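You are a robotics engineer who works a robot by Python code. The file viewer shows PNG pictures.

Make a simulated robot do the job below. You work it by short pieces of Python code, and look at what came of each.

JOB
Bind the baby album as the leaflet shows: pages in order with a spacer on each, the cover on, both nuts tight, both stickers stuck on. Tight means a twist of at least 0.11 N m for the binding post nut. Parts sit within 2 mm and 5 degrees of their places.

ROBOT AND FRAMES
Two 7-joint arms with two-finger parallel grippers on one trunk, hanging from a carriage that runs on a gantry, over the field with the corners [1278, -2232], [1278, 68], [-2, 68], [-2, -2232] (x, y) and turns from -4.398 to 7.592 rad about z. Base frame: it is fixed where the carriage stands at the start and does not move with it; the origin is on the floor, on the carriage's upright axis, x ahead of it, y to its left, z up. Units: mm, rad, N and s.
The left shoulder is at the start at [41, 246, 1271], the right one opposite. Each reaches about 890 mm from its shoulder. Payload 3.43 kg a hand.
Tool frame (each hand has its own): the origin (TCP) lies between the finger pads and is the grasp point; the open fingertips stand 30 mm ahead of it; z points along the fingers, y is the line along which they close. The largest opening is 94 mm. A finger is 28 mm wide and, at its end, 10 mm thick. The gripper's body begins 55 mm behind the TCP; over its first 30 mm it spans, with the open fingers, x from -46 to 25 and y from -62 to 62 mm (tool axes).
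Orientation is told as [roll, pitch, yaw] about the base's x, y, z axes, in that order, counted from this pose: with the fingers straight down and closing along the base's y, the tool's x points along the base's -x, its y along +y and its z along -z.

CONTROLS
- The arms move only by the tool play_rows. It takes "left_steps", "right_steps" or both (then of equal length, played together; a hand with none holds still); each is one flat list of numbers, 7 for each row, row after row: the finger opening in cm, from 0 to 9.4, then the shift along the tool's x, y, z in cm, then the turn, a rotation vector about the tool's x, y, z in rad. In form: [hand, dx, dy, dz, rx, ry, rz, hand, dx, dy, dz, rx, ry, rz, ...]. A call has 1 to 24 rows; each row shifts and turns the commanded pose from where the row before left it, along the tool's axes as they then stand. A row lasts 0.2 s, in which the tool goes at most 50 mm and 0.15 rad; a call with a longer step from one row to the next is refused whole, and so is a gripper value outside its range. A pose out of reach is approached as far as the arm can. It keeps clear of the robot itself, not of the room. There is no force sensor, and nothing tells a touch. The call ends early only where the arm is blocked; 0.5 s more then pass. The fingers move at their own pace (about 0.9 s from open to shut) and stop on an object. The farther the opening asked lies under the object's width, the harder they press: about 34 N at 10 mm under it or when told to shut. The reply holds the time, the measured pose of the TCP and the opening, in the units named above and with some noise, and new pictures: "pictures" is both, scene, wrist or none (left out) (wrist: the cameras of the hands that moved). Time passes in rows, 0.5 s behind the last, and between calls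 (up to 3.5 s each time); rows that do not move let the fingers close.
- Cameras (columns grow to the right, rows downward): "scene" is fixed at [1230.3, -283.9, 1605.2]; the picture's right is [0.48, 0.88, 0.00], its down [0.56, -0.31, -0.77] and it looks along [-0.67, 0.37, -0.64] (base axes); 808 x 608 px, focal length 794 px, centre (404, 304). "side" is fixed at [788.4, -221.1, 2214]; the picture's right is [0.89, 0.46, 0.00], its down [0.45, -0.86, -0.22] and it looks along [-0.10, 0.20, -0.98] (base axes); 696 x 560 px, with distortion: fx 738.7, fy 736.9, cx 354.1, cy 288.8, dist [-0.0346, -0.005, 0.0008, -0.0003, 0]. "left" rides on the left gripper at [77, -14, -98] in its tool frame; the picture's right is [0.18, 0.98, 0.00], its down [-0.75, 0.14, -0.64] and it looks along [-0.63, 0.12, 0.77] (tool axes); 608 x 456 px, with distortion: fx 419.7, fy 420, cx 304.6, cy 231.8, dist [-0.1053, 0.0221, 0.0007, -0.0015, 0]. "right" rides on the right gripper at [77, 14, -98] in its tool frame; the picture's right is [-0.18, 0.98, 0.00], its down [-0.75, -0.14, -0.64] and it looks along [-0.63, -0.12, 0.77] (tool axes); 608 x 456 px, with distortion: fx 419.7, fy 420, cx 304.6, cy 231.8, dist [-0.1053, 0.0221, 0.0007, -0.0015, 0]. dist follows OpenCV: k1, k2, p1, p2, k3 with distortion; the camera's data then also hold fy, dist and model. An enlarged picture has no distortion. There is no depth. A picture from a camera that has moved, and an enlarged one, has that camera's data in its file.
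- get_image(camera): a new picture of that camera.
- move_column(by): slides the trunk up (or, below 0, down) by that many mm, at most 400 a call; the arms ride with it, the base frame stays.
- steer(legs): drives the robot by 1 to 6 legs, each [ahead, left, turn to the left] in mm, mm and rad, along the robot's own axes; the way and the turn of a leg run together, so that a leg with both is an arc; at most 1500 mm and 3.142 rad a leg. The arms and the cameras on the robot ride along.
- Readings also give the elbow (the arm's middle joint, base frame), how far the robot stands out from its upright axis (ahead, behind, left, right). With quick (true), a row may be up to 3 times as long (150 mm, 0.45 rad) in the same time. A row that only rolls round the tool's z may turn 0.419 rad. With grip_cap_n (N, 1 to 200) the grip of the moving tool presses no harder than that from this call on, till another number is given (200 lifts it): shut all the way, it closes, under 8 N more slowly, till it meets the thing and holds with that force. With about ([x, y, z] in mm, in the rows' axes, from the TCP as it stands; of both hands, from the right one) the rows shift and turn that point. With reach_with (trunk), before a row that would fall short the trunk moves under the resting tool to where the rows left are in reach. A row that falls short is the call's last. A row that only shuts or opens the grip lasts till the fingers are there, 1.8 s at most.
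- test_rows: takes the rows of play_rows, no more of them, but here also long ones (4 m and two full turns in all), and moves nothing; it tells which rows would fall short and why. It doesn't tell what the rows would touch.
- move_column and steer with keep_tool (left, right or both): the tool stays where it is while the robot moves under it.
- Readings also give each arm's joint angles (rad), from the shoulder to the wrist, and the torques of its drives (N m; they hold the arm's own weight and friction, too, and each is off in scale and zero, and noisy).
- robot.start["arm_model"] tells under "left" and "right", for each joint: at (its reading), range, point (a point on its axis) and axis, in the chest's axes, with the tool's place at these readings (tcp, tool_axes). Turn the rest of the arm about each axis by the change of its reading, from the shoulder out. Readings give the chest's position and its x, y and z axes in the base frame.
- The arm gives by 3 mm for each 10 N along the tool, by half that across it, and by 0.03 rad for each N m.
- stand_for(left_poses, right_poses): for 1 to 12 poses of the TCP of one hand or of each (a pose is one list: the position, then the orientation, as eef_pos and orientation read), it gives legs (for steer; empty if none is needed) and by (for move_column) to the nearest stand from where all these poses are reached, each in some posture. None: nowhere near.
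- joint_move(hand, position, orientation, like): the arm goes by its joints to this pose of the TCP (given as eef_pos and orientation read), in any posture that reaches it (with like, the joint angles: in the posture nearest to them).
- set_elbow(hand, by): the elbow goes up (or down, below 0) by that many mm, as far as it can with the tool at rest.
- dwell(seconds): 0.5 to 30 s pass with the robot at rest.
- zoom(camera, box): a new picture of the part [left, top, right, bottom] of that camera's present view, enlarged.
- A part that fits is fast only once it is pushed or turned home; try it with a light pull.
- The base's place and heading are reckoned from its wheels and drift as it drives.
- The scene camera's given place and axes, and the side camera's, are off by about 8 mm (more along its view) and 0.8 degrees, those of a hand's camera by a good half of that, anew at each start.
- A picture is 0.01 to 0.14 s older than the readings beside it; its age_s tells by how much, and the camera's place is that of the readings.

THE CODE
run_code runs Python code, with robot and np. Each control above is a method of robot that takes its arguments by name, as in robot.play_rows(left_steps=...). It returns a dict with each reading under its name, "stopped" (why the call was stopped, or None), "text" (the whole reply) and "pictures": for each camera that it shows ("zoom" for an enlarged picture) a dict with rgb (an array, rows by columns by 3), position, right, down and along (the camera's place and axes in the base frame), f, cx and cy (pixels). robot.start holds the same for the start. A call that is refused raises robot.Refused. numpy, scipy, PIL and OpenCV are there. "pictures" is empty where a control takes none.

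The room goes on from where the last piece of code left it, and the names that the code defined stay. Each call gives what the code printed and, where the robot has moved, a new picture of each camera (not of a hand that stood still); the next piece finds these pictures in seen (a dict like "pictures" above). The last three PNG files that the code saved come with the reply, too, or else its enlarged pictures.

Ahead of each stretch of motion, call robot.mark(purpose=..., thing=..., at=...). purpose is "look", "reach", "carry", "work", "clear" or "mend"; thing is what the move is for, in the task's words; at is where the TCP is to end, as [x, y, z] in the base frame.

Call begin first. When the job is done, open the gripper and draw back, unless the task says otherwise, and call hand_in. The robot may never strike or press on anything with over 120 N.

Request:
begin()

```text
The code runs in /workdir/runs/start0.
time: 0.0
left_eef_pos: [610.1, 250.2, 1254.8]
left_orientation: [-0.001, 0.0, -0.001]
left_finger_gap: 93.9
left_joint angles: [2.295, 0.162, -2.512, 0.948, -1.461, 1.011, 2.053]
left_joint torques: [21.34, -2.48, 1.01, -7.54, 0.03, 0.19, 0.06]
left_elbow: [308.5, 282.9, 1476.9]
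right_eef_pos: [567.1, -162.5, 1174.0]
right_orientation: [0.0, 0.0, 0.001]
right_finger_gap: 94.0
right_joint angles: [2.142, 0.332, -2.037, 1.33, -1.459, 0.581, 2.473]
right_joint torques: [19.64, 0.5, 5.28, -7.2, -0.04, 0.11, 0.2]
right_elbow: [326.6, -328.9, 1436.6]
trunk travel left (down, up): [-504.0, 277.0]
robot x, y, heading: [0.7, -0.6, 0.001]
stands out: [661.0, 94.0, 363.0, 413.0]
chest position: [1.1, -0.2, 1271.3]
chest axes: [[1.0, 0.0, 0.0], [0.0, 1.0, 0.0], [0.0, 0.0, 1.0]]
at 0 s; pictures: scene, right, left, side
```

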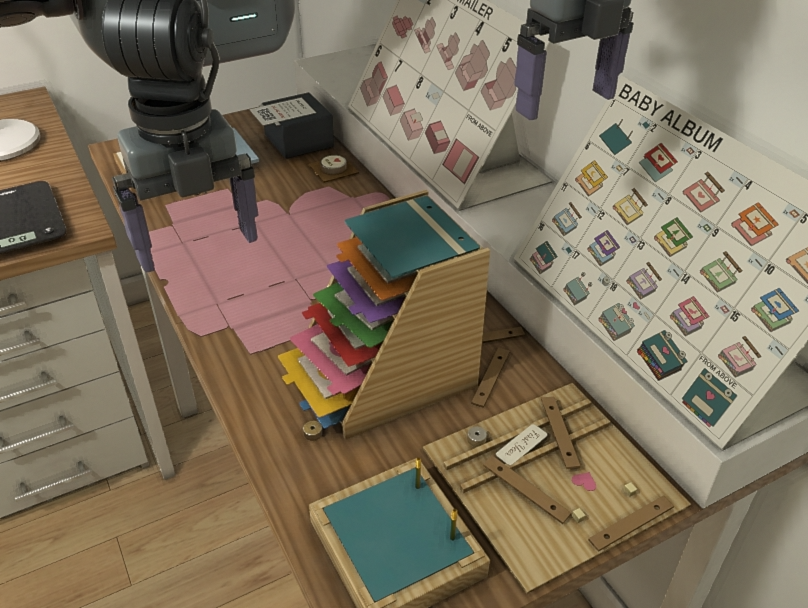

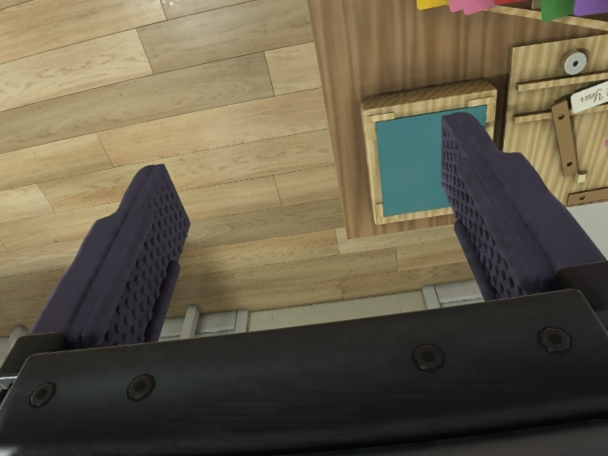

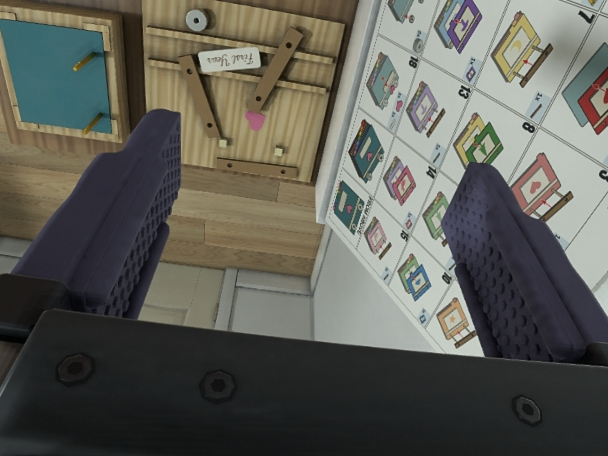

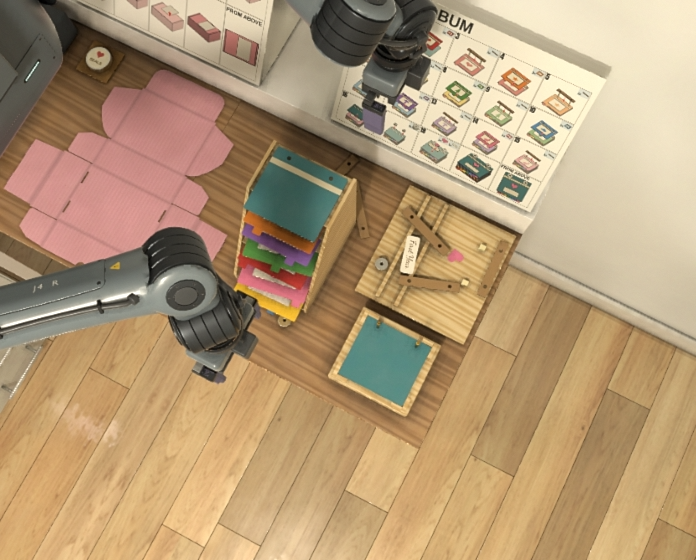

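```python
from PIL import Image
import cv2, json
def sv(p,name):
    Image.fromarray(np.asarray(p['rgb']).astype(np.uint8)).save(name)
def zm(cam,box,name=None):
    r=robot.zoom(camera=cam,box=box)
    p=r['pictures']['zoom']
    if name: sv(p,name)
    return p
print(robot.start.keys())
print({k:(v if k!='rgb' else v.shape) for k,v in robot.start['pictures']['side'].items()})
print(robot.start['arm_model'])
p=zm('scene',[510,70,808,450],'a.png'); print({k:(v if k!='rgb' else v.shape) for k,v in p.items()})
zm('scene',[260,170,540,450],'b.png')
zm('scene',[400,310,720,608],'c.png')
```

```text
dict_keys(['stopped', 'text', 'time', 'left_eef_pos', 'left_orientation', 'left_finger_gap', 'left_joint angles', 'left_joint torques', 'left_elbow', 'right_eef_pos', 'right_orientation', 'right_finger_gap', 'right_joint angles', 'right_joint torques', 'right_elbow', 'trunk travel left (down, up)', 'robot x, y, heading', 'stands out', 'chest position', 'chest axes', 'pictures', 'arm_model'])
{'position': array([ 788.4, -221.1, 2214. ]), 'right': array([0.8866, 0.4626, 0.    ]), 'down': array([ 0.4511, -0.8646, -0.2212]), 'along': array([-0.1023,  0.1961, -0.9752]), 'f': 738.7, 'cx': 354.1, 'cy': 288.8, 'fy': 736.9, 'dist': array([-0.0346, -0.005 ,  0.0008, -0.0003,  0.    ]), 'model': 'radial', 'age_s': 0.113, 'rgb': (560, 696, 3)}
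{'left': {'at': [2.29563, 0.16232, -2.5117, 0.94806, -1.45997, 1.01124, 2.05303], 'range': [[-1.15192, 2.96706], [-0.40143, 2.56563], [-2.56563, 2.56563], [0.03491, 2.51327], [-1.46608, 1.46608], [-2.00713, 2.00713], [-3.00197, 3.00197]], 'point': [[40.0, 173.2, 0.0], [40.0, 246.2, 0.0], [115.1, 262.6, 66.5], [309.3, 282.8, 204.7], [578.5, 190.5, 214.7], [609.2, 249.2, 173.2], [609.3, 249.2, 118.2]], 'axis': [[0.0, -1.0, 0.0], [-0.663, 0.0, 0.7487], [-0.7388, -0.1616, -0.6542], [0.2927, 0.7975, -0.5276], [-0.246, -0.4703, -0.8475], [-0.886, 0.4637, -0.0002], [-0.0001, 0.0001, 1.0]], 'slides': [False, False, False, False, False, False, False], 'tcp': [609.3, 249.2, -16.8], 'tool_axes': [[-1.0, 0.0, -0.0001], [0.0, 1.0, -0.0001], [0.0001, -0.0001, -1.0]]}, 'right': {'at': [2.14187, 0.33161, -2.03732, 1.33012, -1.45997, 0.58137, 2.47383], 'range': [[-1.15192, 2.96706], [-0.40143, 2.56563], [-2.56563, 2.56563], [0.03491, 2.51327], [-1.46608, 1.46608], [-2.00713, 2.00713], [-3.00197, 3.00197]], 'point': [[40.0, -173.2, 0.0], [40.0, -246.2, 0.0], [120.9, -279.3, 52.0], [324.8, -330.1, 166.2], [533.0, -136.1, 157.1], [566.7, -162.7, 91.7], [566.7, -162.8, 36.7]], 'axis': [[0.0, -1.0, 0.0], [0.5405, 0.0, -0.8414], [0.7955, -0.3256, 0.511], [-0.3595, 0.4253, 0.8306], [0.6563, -0.5175, 0.549], [0.6195, 0.785, -0.0006], [-0.0005, -0.0004, -1.0]], 'slides': [False, False, False, False, False, False, False], 'tcp': [566.6, -162.8, -98.3], 'tool_axes': [[-1.0, 0.0004, 0.0005], [0.0004, 1.0, -0.0004], [-0.0005, -0.0004, -1.0]]}}
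{'position': array([1230.3, -283.9, 1605.2]), 'right': array([0.4831, 0.8756, 0.    ]), 'down': array([ 0.5619, -0.31  , -0.7669]), 'along': array([-0.6715,  0.3705, -0.6418]), 'f': 1270.1, 'cx': 161.6, 'cy': 374.4, 'age_s': 0.119, 'rgb': (608, 808, 3)}
at 0 s; pictures: a.png, b.png, c.png
```

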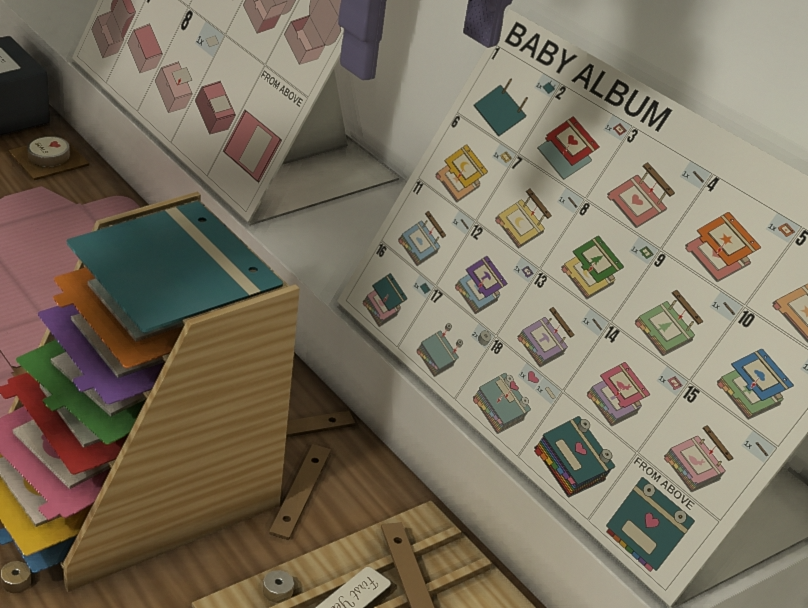

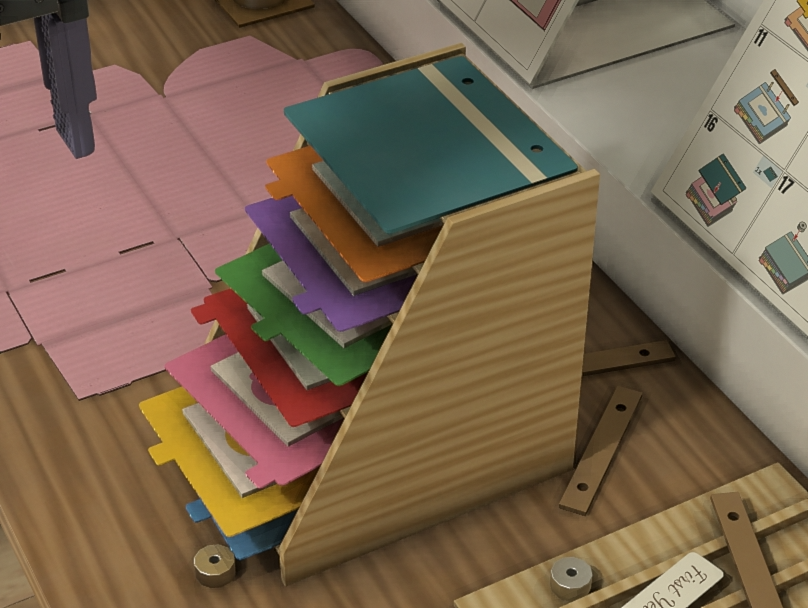

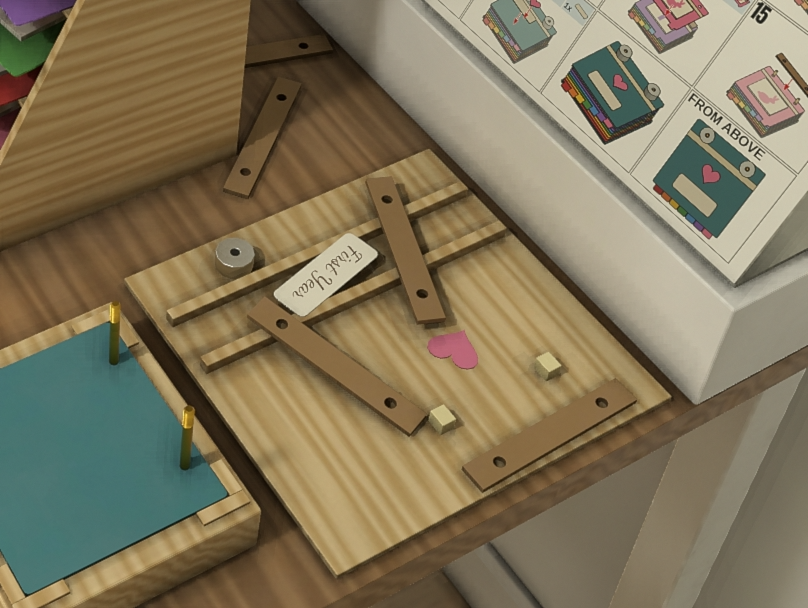

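```python
zm('side',[320,0,620,240],'a.png')
zm('scene',[570,80,808,260],'b.png')
zm('scene',[520,190,700,330],'c.png')
```

```text
at 0 s; pictures: a.png, b.png, c.png
```

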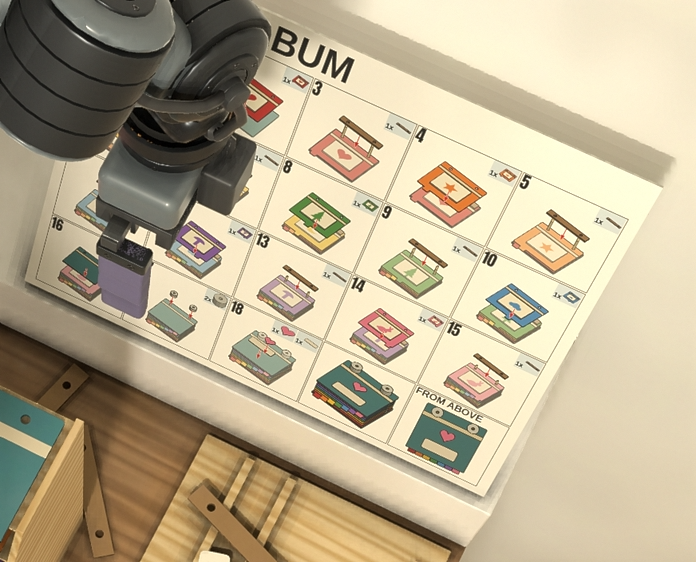

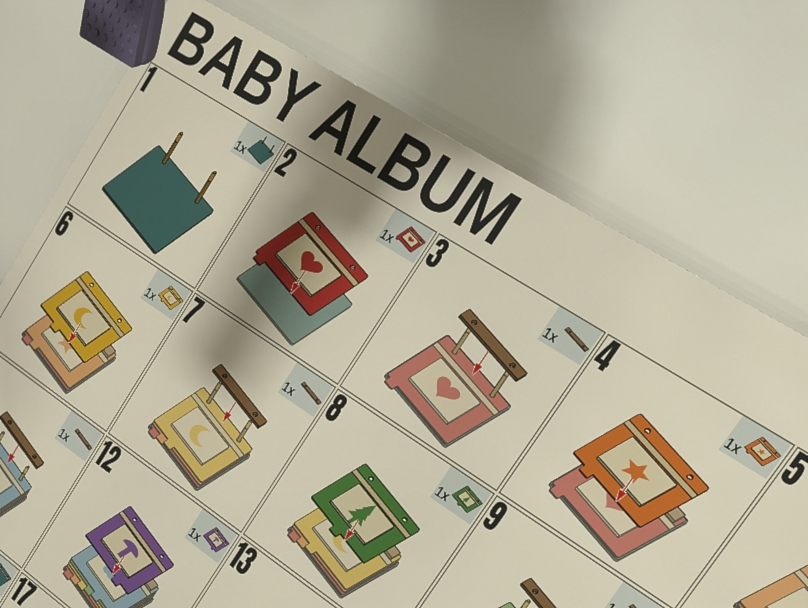

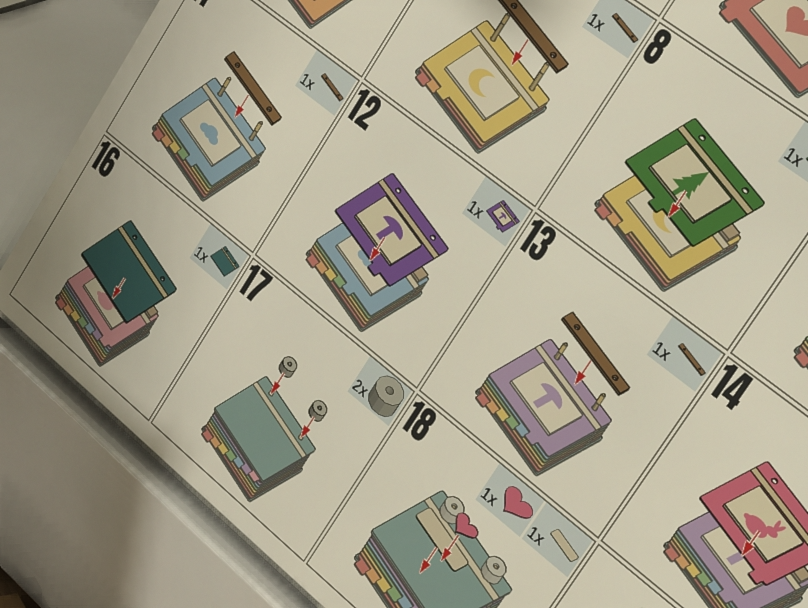

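```python
zm('scene',[560,260,700,365],'a.png')
zm('scene',[630,320,770,425],'b.png')
zm('side',[440,140,550,220],'c.png')
```

```text
at 0 s; pictures: a.png, b.png, c.png
```

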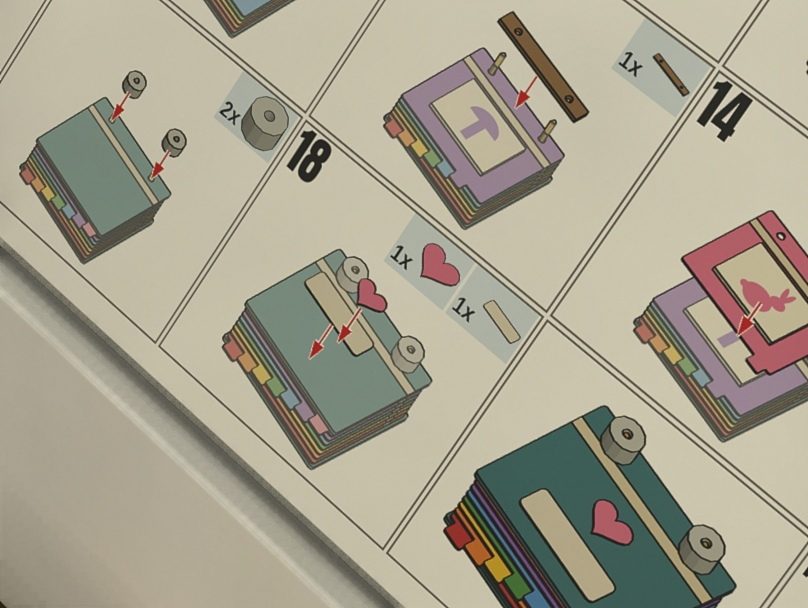

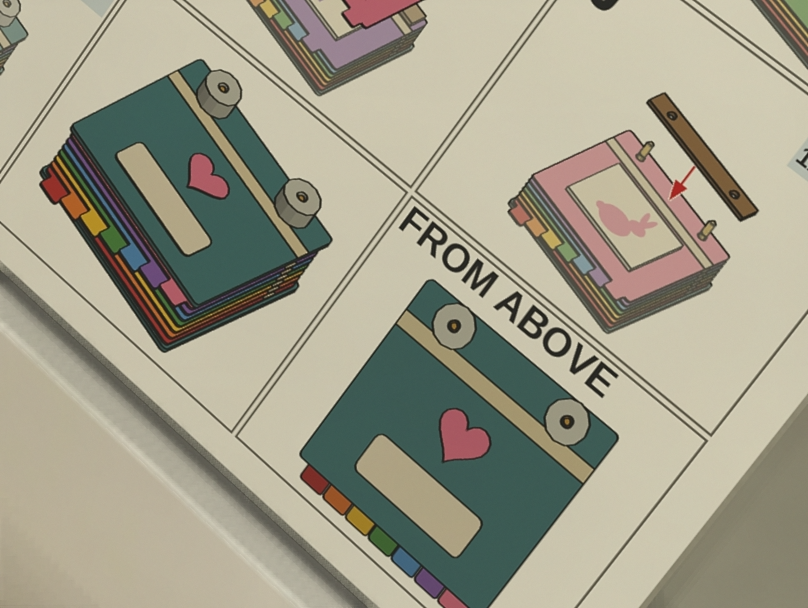

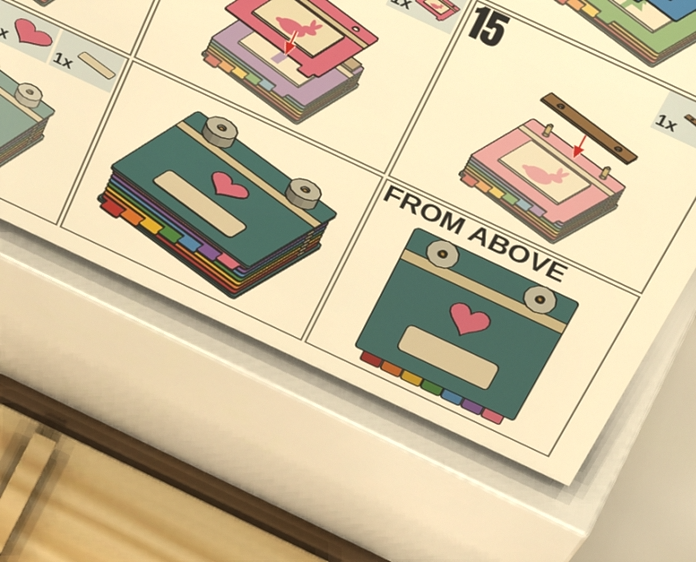

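```python
zm('side',[210,120,410,340],'a.png')
zm('side',[340,170,540,350],'b.png')
zm('side',[310,290,460,430],'c.png')
```

```text
at 0 s; pictures: a.png, b.png, c.png
```

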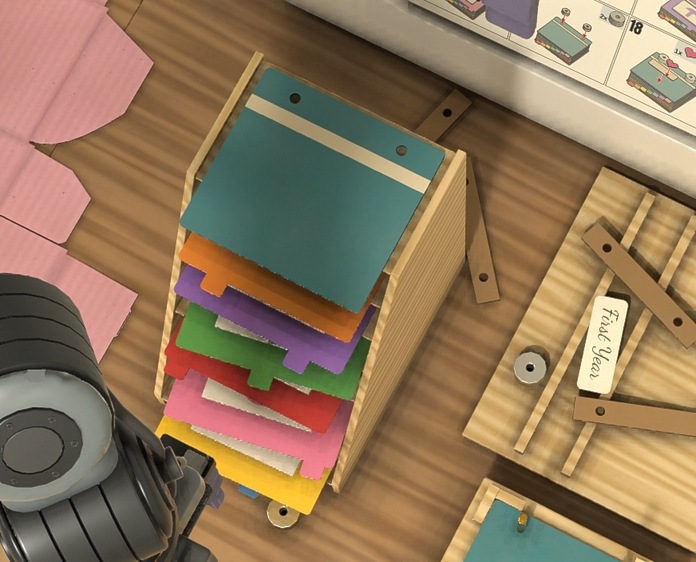

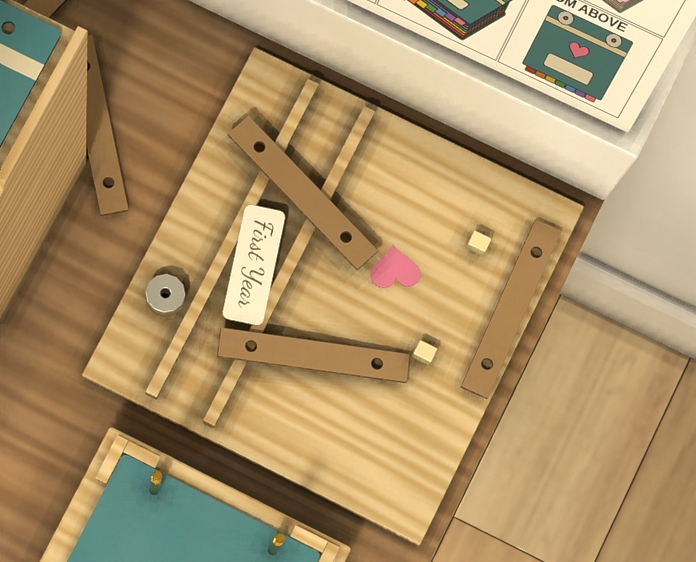

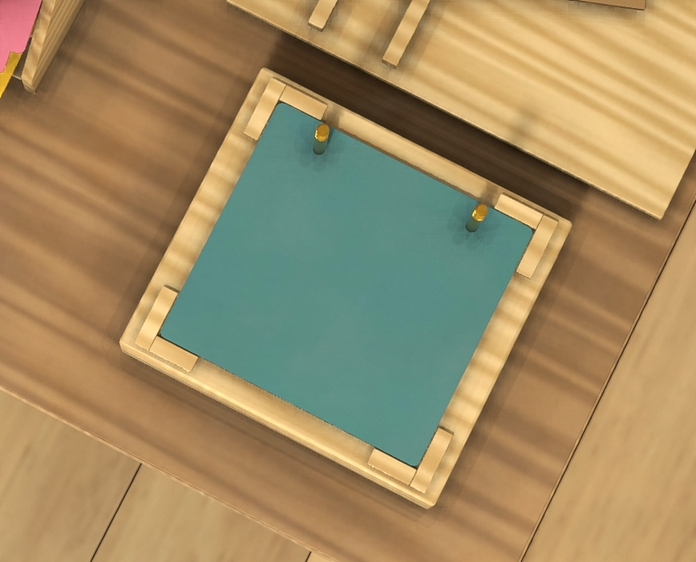

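```python
from scipy.spatial.transform import Rotation as Rot
from scipy.optimize import least_squares
np.set_printoptions(precision=2,suppress=True,linewidth=160)
def camR(p): return np.array([p['right'],p['down'],p['along']],float)
def ray(p,uv):
    fx=p['f'];fy=p.get('fy',fx) or fx
    x=(uv[0]-p['cx'])/fx;y=(uv[1]-p['cy'])/fy
    d=p.get('dist')
    if d is not None:
        K=np.array([[fx,0,p['cx']],[0,fy,p['cy']],[0,0,1.]])
        x,y=cv2.undistortPointsIter(np.array([[uv]],float),K,np.array(d,float),None,None,(3,50,1e-9))[0,0]
    v=np.array([x,y,1.])@camR(p)
    return np.array(p['position'],float),v/np.linalg.norm(v)
def proj(p,X):
    X=np.atleast_2d(np.array(X,float))
    c=(X-np.array(p['position']))@camR(p).T
    x=c[:,0]/c[:,2];y=c[:,1]/c[:,2]
    d=p.get('dist')
    if d is not None:
        r2=x*x+y*y;k=1+d[0]*r2+d[1]*r2**2+d[4]*r2**3
        x,y=x*k+2*d[2]*x*y+d[3]*(r2+2*x*x),y*k+d[2]*(r2+2*y*y)+2*d[3]*x*y
    fx=p['f'];fy=p.get('fy',fx) or fx
    return np.c_[x*fx+p['cx'],y*fy+p['cy']].squeeze()
def onz(p,uv,z):
    o,v=ray(p,uv);return o+v*(z-o[2])/v[2]
def tri(*obs):
    A=np.zeros((3,3));b=np.zeros(3);rs=[]
    for p,uv in obs:
        o,v=ray(p,uv);M=np.eye(3)-np.outer(v,v);A+=M;b+=M@o;rs.append((o,M))
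    X=np.linalg.solve(A,b)
    return X,[round(float(np.linalg.norm(M@(X-o))),1) for o,M in rs]
S0=robot.start['pictures']
sc,sd=S0['scene'],S0['side']
for n,a,b in [('post1',(417.5,460),(379,321.5)),('post2',(454,510),(418.5,341.5)),('nut1',(476,433),(381.5,264)),('nut2',(311,427),(283.5,320)),('heart',(584,482),(456,255)),('tray corner',(528,590),(464,344)),('cover hole1',(422,208),(289.5,158.5)),('cover hole2',(454,239),(331,179))]:
    print(n,tri((sc,a),(sd,b)))
zm('scene',[60,60,400,320],'a.png')
zm('side',[0,0,300,280],'b.png')
zm('scene',[200,330,440,520],'c.png')
```

```text
post1 (array([717.2 ,  16.24, 869.97]), [0.9, 0.9])
post2 (array([798.58,  16.03, 872.62]), [0.8, 0.8])
nut1 (array([665.3 , 134.98, 798.49]), [1.7, 1.7])
nut2 (array([546.97, -52.34, 794.97]), [2.7, 2.7])
heart (array([787.28, 224.41, 777.93]), [0.5, 0.5])
tray corner (array([880.03,  67.25, 788.65]), [0.7, 0.7])
cover hole1 (array([ 457.34,  171.04, 1022.55]), [0.9, 0.9])
cover hole2 (array([ 538.49,  171.1 , 1022.11]), [0.7, 0.7])
at 0 s; pictures: a.png, b.png, c.png
```

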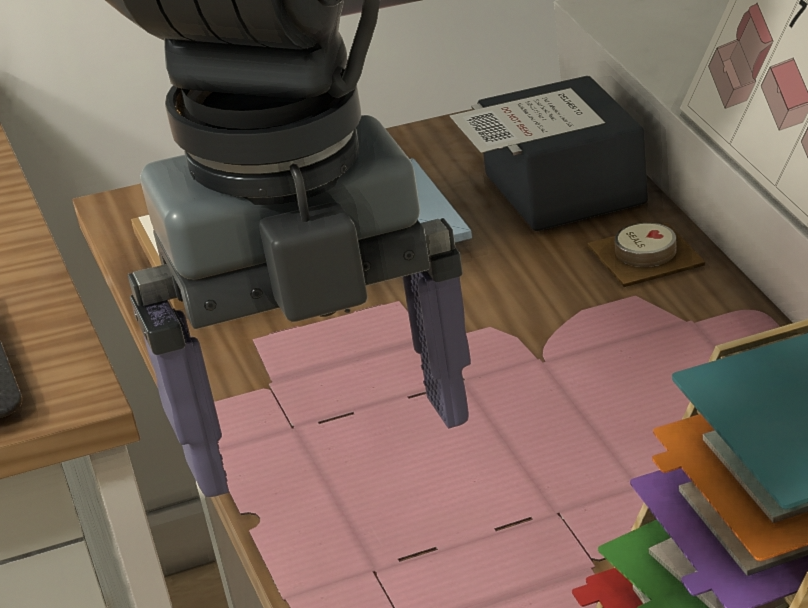

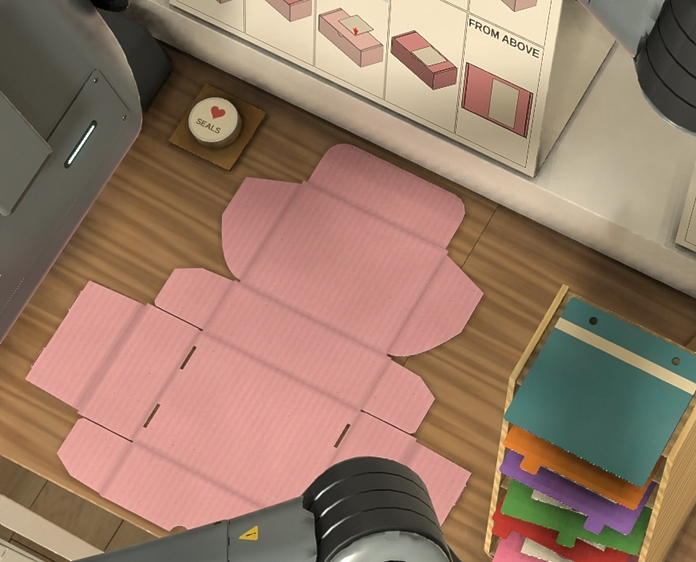

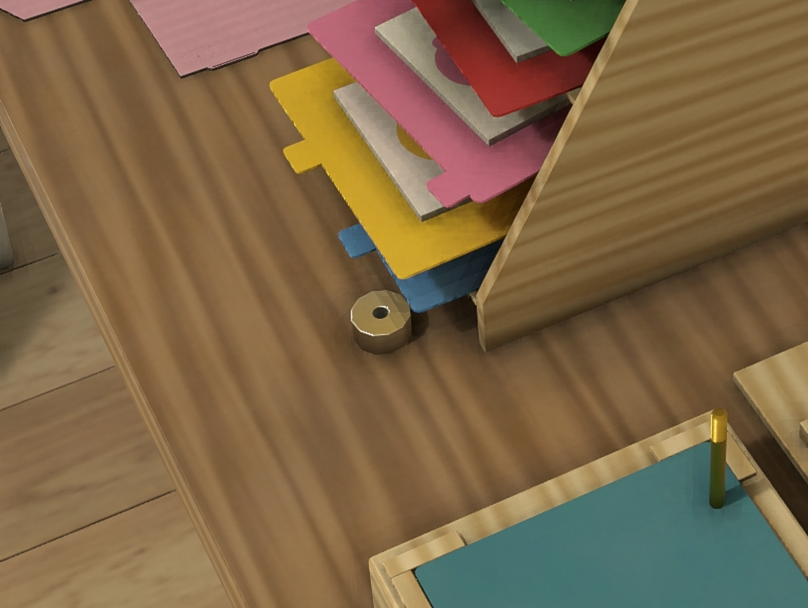

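```python
zm('scene',[460,385,595,486],'a.png')
zm('scene',[545,455,680,556],'b.png')
zm('scene',[440,310,575,411],'c.png')
```

```text
at 0 s; pictures: a.png, b.png, c.png
```

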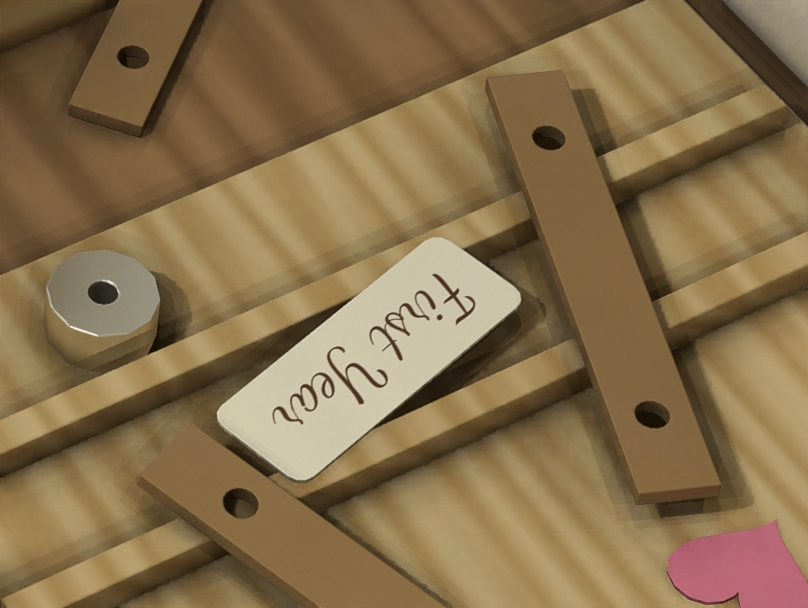

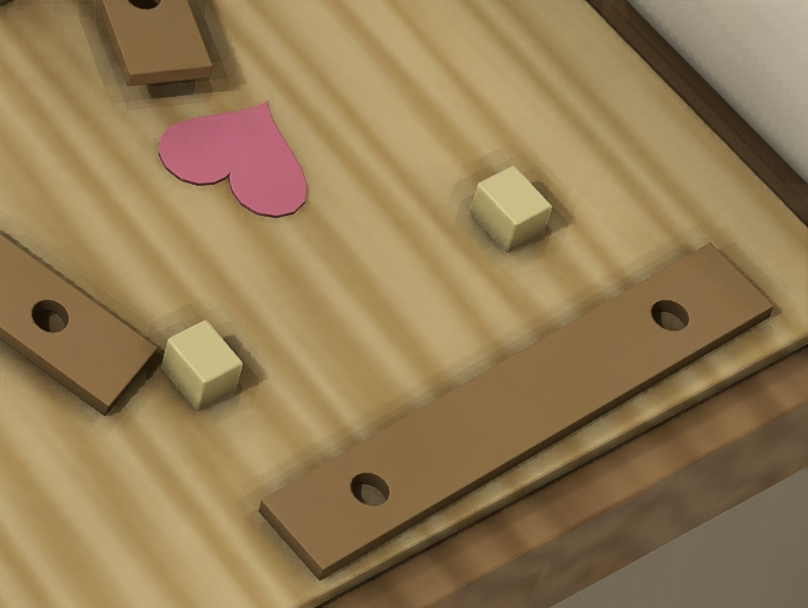

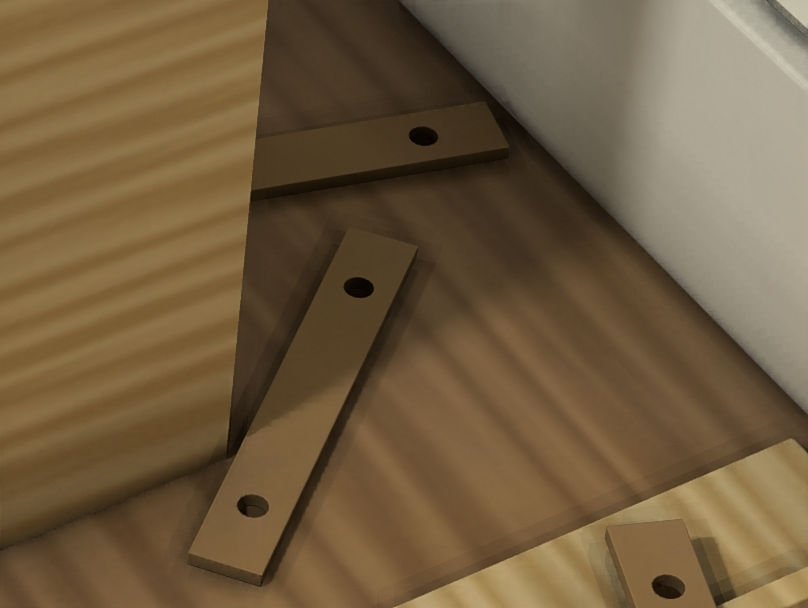

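```python
zm('side',[370,195,486,288],'a.png')
zm('left',[140,0,360,190],'b.png')
zm('right',[400,0,608,156],'c.png')
```

```text
at 0 s; pictures: a.png, b.png, c.png
```

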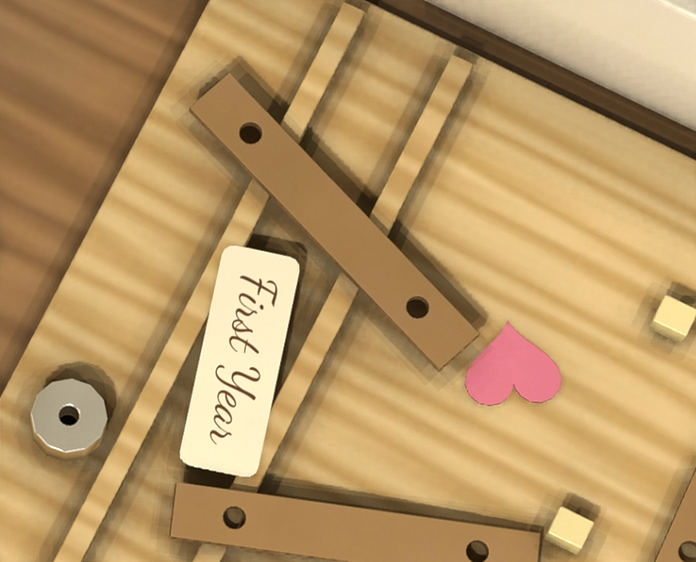

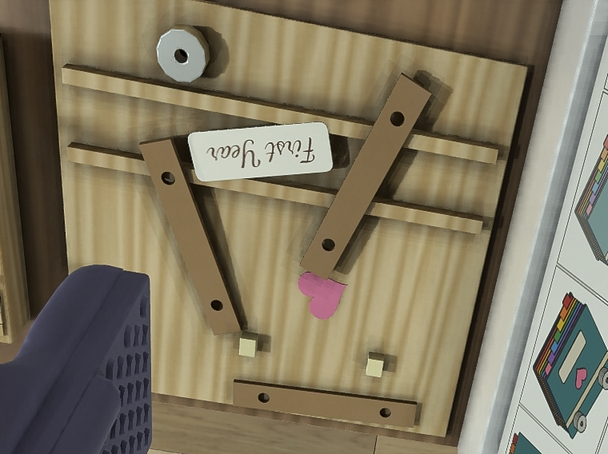

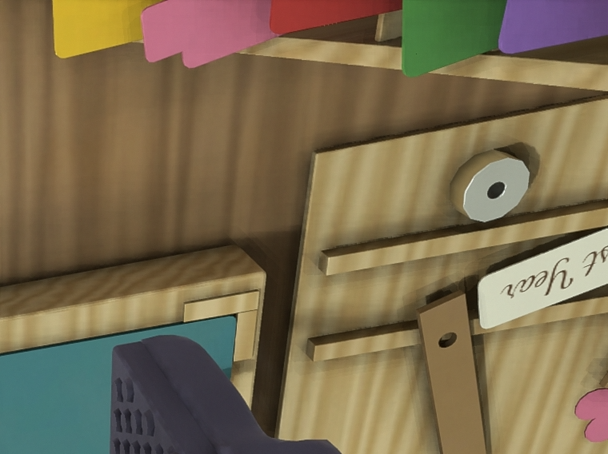

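```python
Z={}
Z['sc_low']=zm('scene',[262,335,397,448],'a.png')
Z['sd_low']=zm('side',[222,245,338,338],'b.png')
Z['sc_up']=zm('scene',[295,205,440,340],'c.png')
```

```text
at 0 s; pictures: a.png, b.png, c.png
```

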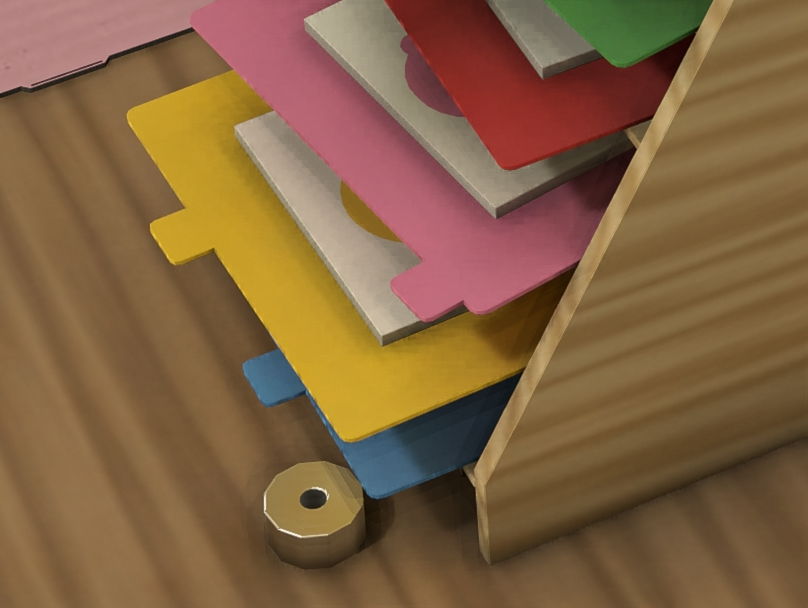

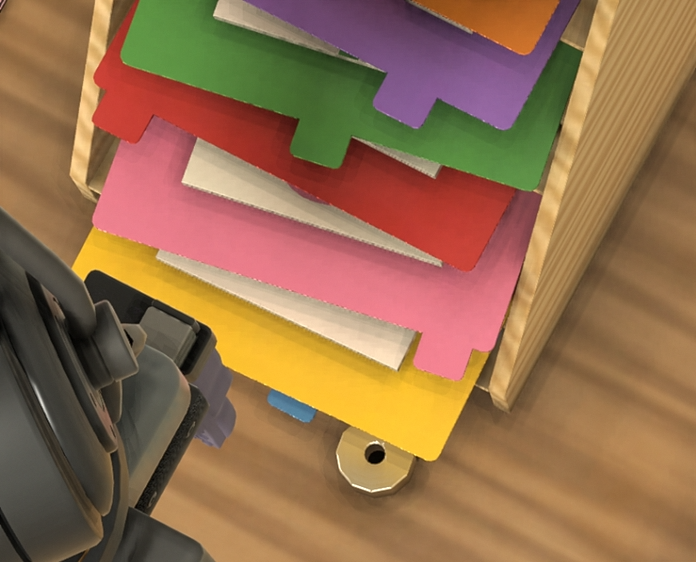

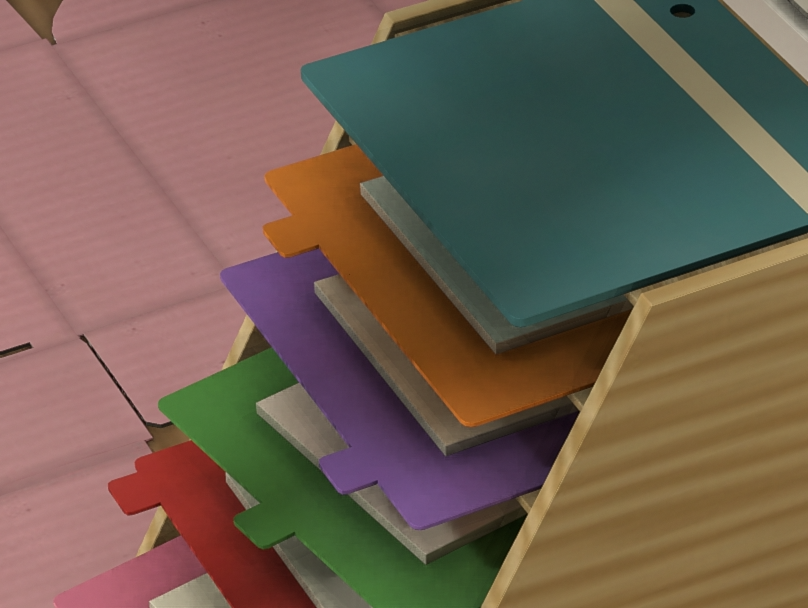

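```python
Z['sd_up']=zm('side',[230,135,370,275],'a.png')
Z['sc_jig']=zm('scene',[295,445,505,608],'b.png')
Z['sd_jig']=zm('side',[320,300,450,420],'c.png')
```

```text
at 0 s; pictures: a.png, b.png, c.png
```

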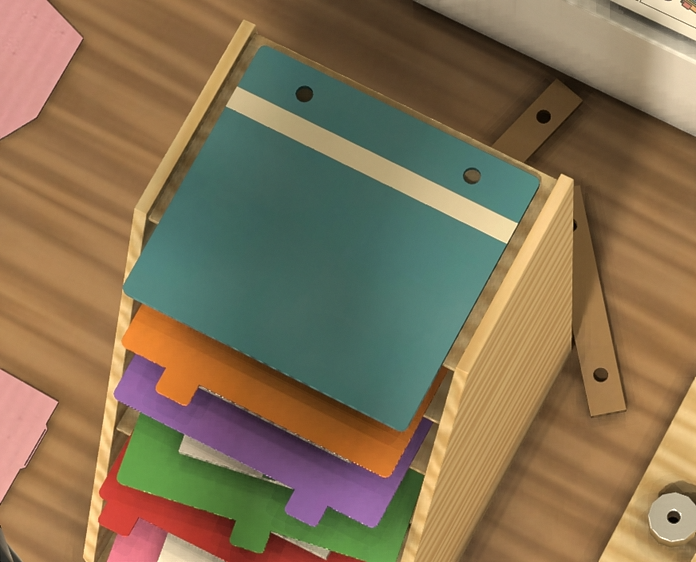

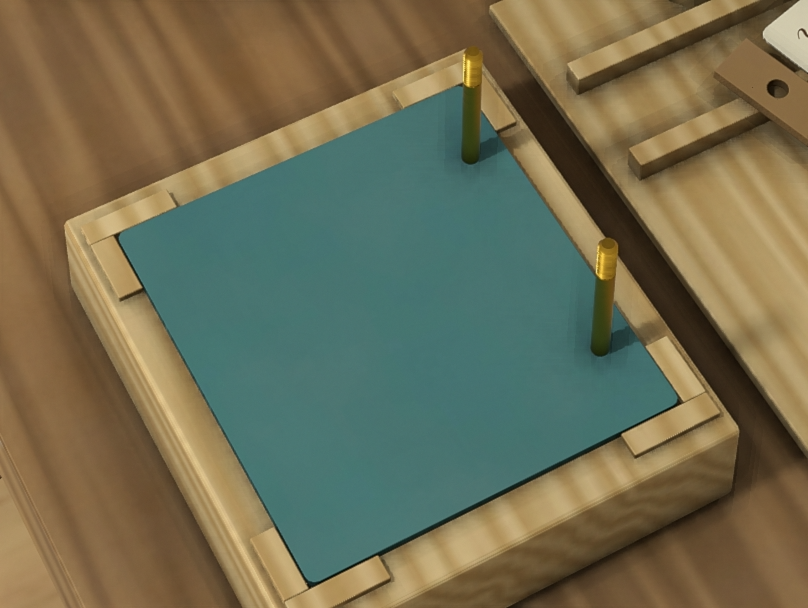

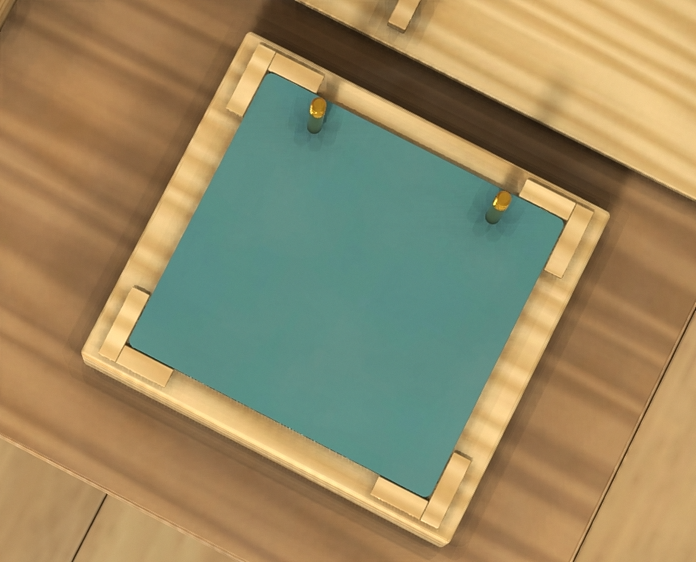

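```python
pts={}
L=[('nut2top','low',(314,498),(375,453)),('yFR','low',(345,442),(432,462)),('pinktabR','low',(424,321),(459,381)),('pinktabL','low',(390,284),(414,367)),('pinkFL','low',(190,20),(92,226)),('redFR','low',(506,169),(470,270)),('greenFR','low',(620,67),(535,191)),('bluetabR','low',(266,406),(308,422)),('bluetabL','low',(243,364),(268,402)),('yphotoFR','low',(382,334),(399,369)),('rackRbot','low',(489,563),(507,412)),
('covFL','up',(301,69),(123,291)),('covFR','up',(514,322),(402,431)),('orFL','up',(264,176),(122,343)),('orFR','up',(468,426),(387,477)),('puFL','up',(220,272),(113,396)),('puFR','up',(417,528),(372,528)),('grFL','up',(158,402),(117,482)),('redtabL','up',(108,484),(99,524)),('covh1','up',(682,10),(305,94)),('rackRtopF','up',(650,305),(465,372)),('rackLtopF','up',(384,14),(135,208)),
('p1top','jig',(473,52),(319,103)),('p1base','jig',(470,159),(314,128)),('p2top','jig',(608,244),(503,197)),('p2base','jig',(601,350),(492,218)),('bFL','jig',(118,235),(129,343)),('bFR','jig',(311,583),(427,499)),('bBR','jig',(679,402),(566,222)),('jigFL','jig',(65,223),(82,352)),('jigBR','jig',(739,428),(609,214))]
for n,k,a,b in L:
    X,e=tri((Z['sc_'+k],a),(Z['sd_'+k],b));pts[n]=X;print(n,X,e)
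for uv in [(90,145),(165,300),(300,585),(700,515)]: print('table sc',onz(sc,uv,780))
for uv in [(420,447),(300,385),(0,235),(515,255),(400,180),(240,100)]: print('table sd',onz(sd,uv,780))
for uv in [(560,79),(582,101),(543,117),(576,186),(601,375),(591,416),(626,410)]: print('spacer',onz(Z['sd_up'],uv,783))
for uv in [(560,173),(574,180),(245,20)]: print('rack top back',onz(Z['sd_up'],uv,1025))
```

```text
nut2top [548.86 -51.18 794.92] [3.3, 3.3]
yFR [573.76 -50.6  839.5 ] [3.3, 3.3]
pinktabR [573.79 -28.02 869.69] [3.3, 3.3]
pinktabL [559.48 -30.46 870.37] [3.6, 3.6]
pinkFL [448.79 -36.6  869.28] [4.4, 4.4]
redFR [565.07  -0.62 899.39] [3.1, 3.1]
greenFR [576.02  24.7  929.69] [3.2, 3.2]
bluetabR [527.25 -53.76 809.19] [3.4, 3.4]
bluetabL [513.05 -53.99 811.18] [3.7, 3.7]
yphotoFR [551.23 -30.1  845.46] [3.2, 3.2]
rackRbot [578.65 -17.71 782.03] [3.1, 3.1]
covFL [ 432.54   62.34 1022.19] [4.7, 4.7]
covFR [ 566.68   61.79 1021.13] [3.6, 3.6]
orFL [434.    48.45 989.92] [4.1, 4.1]
orFR [564.77  48.23 989.31] [3.7, 3.7]
puFL [434.09  31.83 960.56] [4.5, 4.5]
puFR [564.54  31.58 959.47] [4.1, 4.1]
grFL [447.25   3.39 931.12] [4.6, 4.6]
redtabL [441.82 -12.92 901.67] [4.5, 4.5]
covh1 [ 458.05  176.29 1021.37] [4.0, 4.0]
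rackRtopF [ 578.17   96.83 1021.54] [3.5, 3.5]
rackLtopF [ 418.74   96.72 1022.54] [4.2, 4.2]
p1top [717.99  15.82 872.66] [2.0, 2.0]
p1base [718.12  15.15 819.12] [2.2, 2.2]
p2top [799.06  15.63 872.45] [1.7, 1.7]
p2base [799.37  15.33 819.  ] [1.9, 1.9]
bFL [692.07 -97.88 822.28] [2.4, 2.4]
bFR [826.63 -98.38 822.6 ] [1.9, 1.9]
bBR [826.57  26.97 819.58] [1.1, 1.1]
jigFL [ 676.53 -109.55  817.53] [2.3, 2.3]
jigBR [840.92  38.92 816.31] [1.4, 1.4]
table sc [-418.02 -138.13  780.  ]
table sc [ 169.87 -143.64  780.  ]
table sc [ 746.1  -151.94  780.  ]
table sc [896.57 315.84 780.  ]
table sd [ 892.04 -148.8   780.  ]
table sd [ 633.66 -150.7   780.  ]
table sd [ -55.26 -166.77  780.  ]
table sd [893.09 279.42 780.  ]
table sd [615.21 315.53 780.  ]
table sd [232.94 320.39 780.  ]
spacer [503.76 319.67 783.  ]
spacer [519.52 314.13 783.  ]
spacer [505.7  296.94 783.  ]
spacer [538.34 271.24 783.  ]
spacer [596.54 186.91 783.  ]
spacer [602.03 165.34 783.  ]
spacer [616.27 176.34 783.  ]
rack top back [ 571.83  190.04 1025.  ]
rack top back [ 578.61  190.   1025.  ]
rack top back [ 418.15  189.29 1025.  ]
at 0 s; pictures: none, as the robot has not moved
```

```python
import time
Z['sc_rg']=zm('scene',[60,40,360,280],'a.png')
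Z['sd_rg']=zm('side',[130,220,290,400],'b.png')
Z['sd_lg']=zm('side',[290,0,460,140],'c.png')
r=robot.test_rows(right_steps=[9.4,0,0,5,0,0,0]);print(r['text'] if isinstance(r,dict) else r)
```

```text
every row is in reach
at 0 s; pictures: scene, side, a.png, b.png, c.png
```

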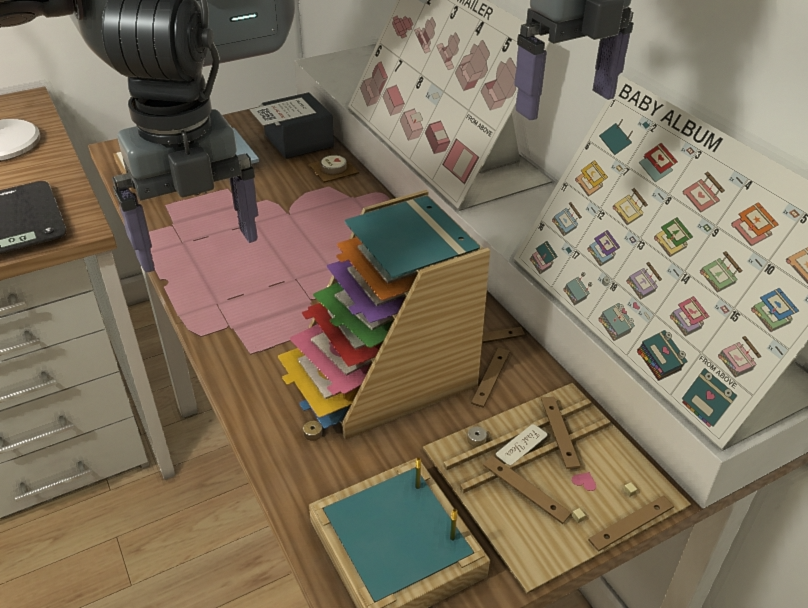

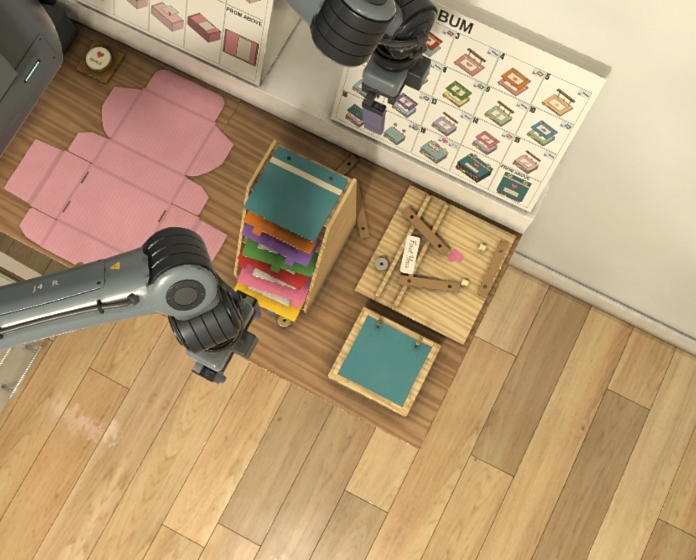

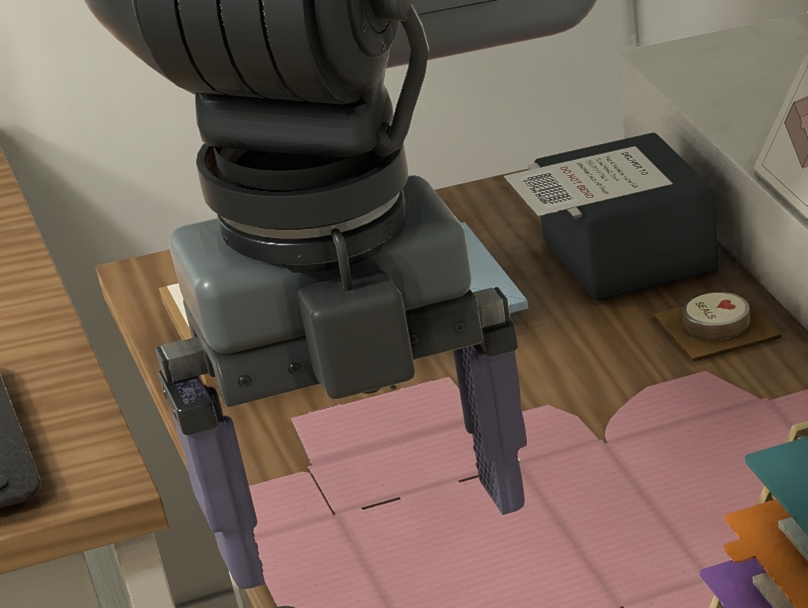

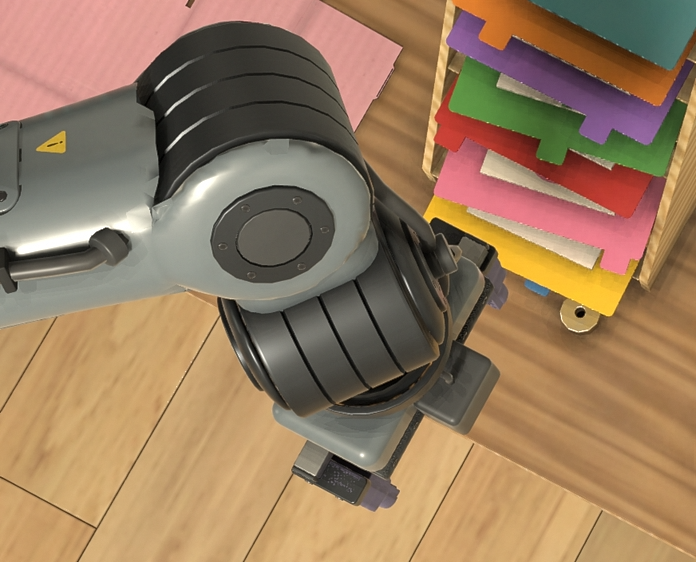

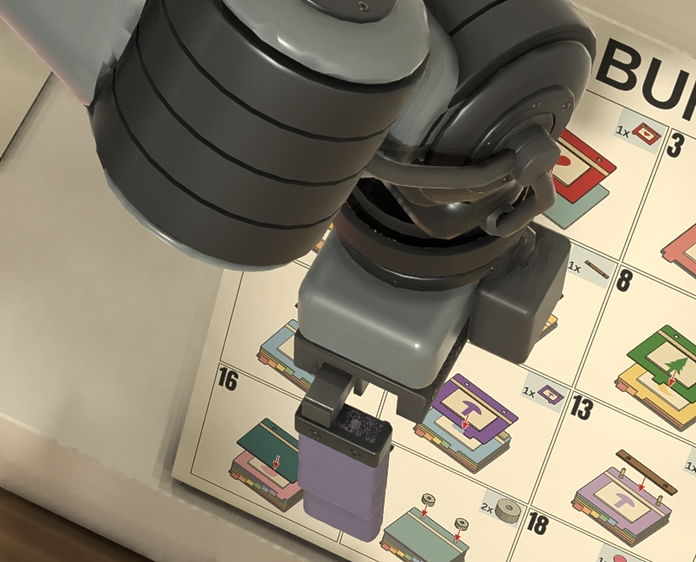

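```python
Z['l_jig']=zm('left',[0,0,190,150],'a.png')
Z['l_tray']=zm('left',[140,0,360,190],'b.png')
Z['r_jig']=zm('right',[340,0,608,240],'c.png')
for k in ['l_jig','sd_jig','sc_jig']: print({a:(v if a!='rgb' else v.shape) for a,v in Z[k].items()})
print({a:(v if a!='rgb' else v.shape) for a,v in S0['left'].items()})
```

```text
{'position': array([ 532. ,  234.2, 1351.6]), 'right': array([-0.18,  0.98, -0.  ]), 'down': array([0.75, 0.14, 0.64]), 'along': array([ 0.63,  0.12, -0.77]), 'f': 1124.6, 'cx': 902.1, 'cy': 675.9, 'age_s': 0.056, 'rgb': (454, 608, 3)}
{'position': array([ 788.4, -221.1, 2214. ]), 'right': array([0.89, 0.46, 0.  ]), 'down': array([ 0.45, -0.86, -0.22]), 'along': array([-0.1 ,  0.2 , -0.98]), 'f': 3447.5, 'cx': 203.4, 'cy': -52.6, 'age_s': 0.113, 'rgb': (562, 696, 3)}
{'position': array([1230.3, -283.9, 1605.2]), 'right': array([0.48, 0.88, 0.  ]), 'down': array([ 0.56, -0.31, -0.77]), 'along': array([-0.67,  0.37, -0.64]), 'f': 2961.0, 'cx': 418.9, 'cy': -525.9, 'age_s': 0.119, 'rgb': (608, 808, 3)}
{'position': array([ 532. ,  234.2, 1351.6]), 'right': array([-0.18,  0.98, -0.  ]), 'down': array([0.75, 0.14, 0.64]), 'along': array([ 0.63,  0.12, -0.77]), 'f': 419.7, 'cx': 304.6, 'cy': 231.8, 'fy': 420.0, 'dist': array([-0.11,  0.02,  0.  , -0.  ,  0.  ]), 'model': 'radial', 'age_s': 0.056, 'rgb': (456, 608, 3)}
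at 0 s; pictures: a.png, b.png, c.png
```

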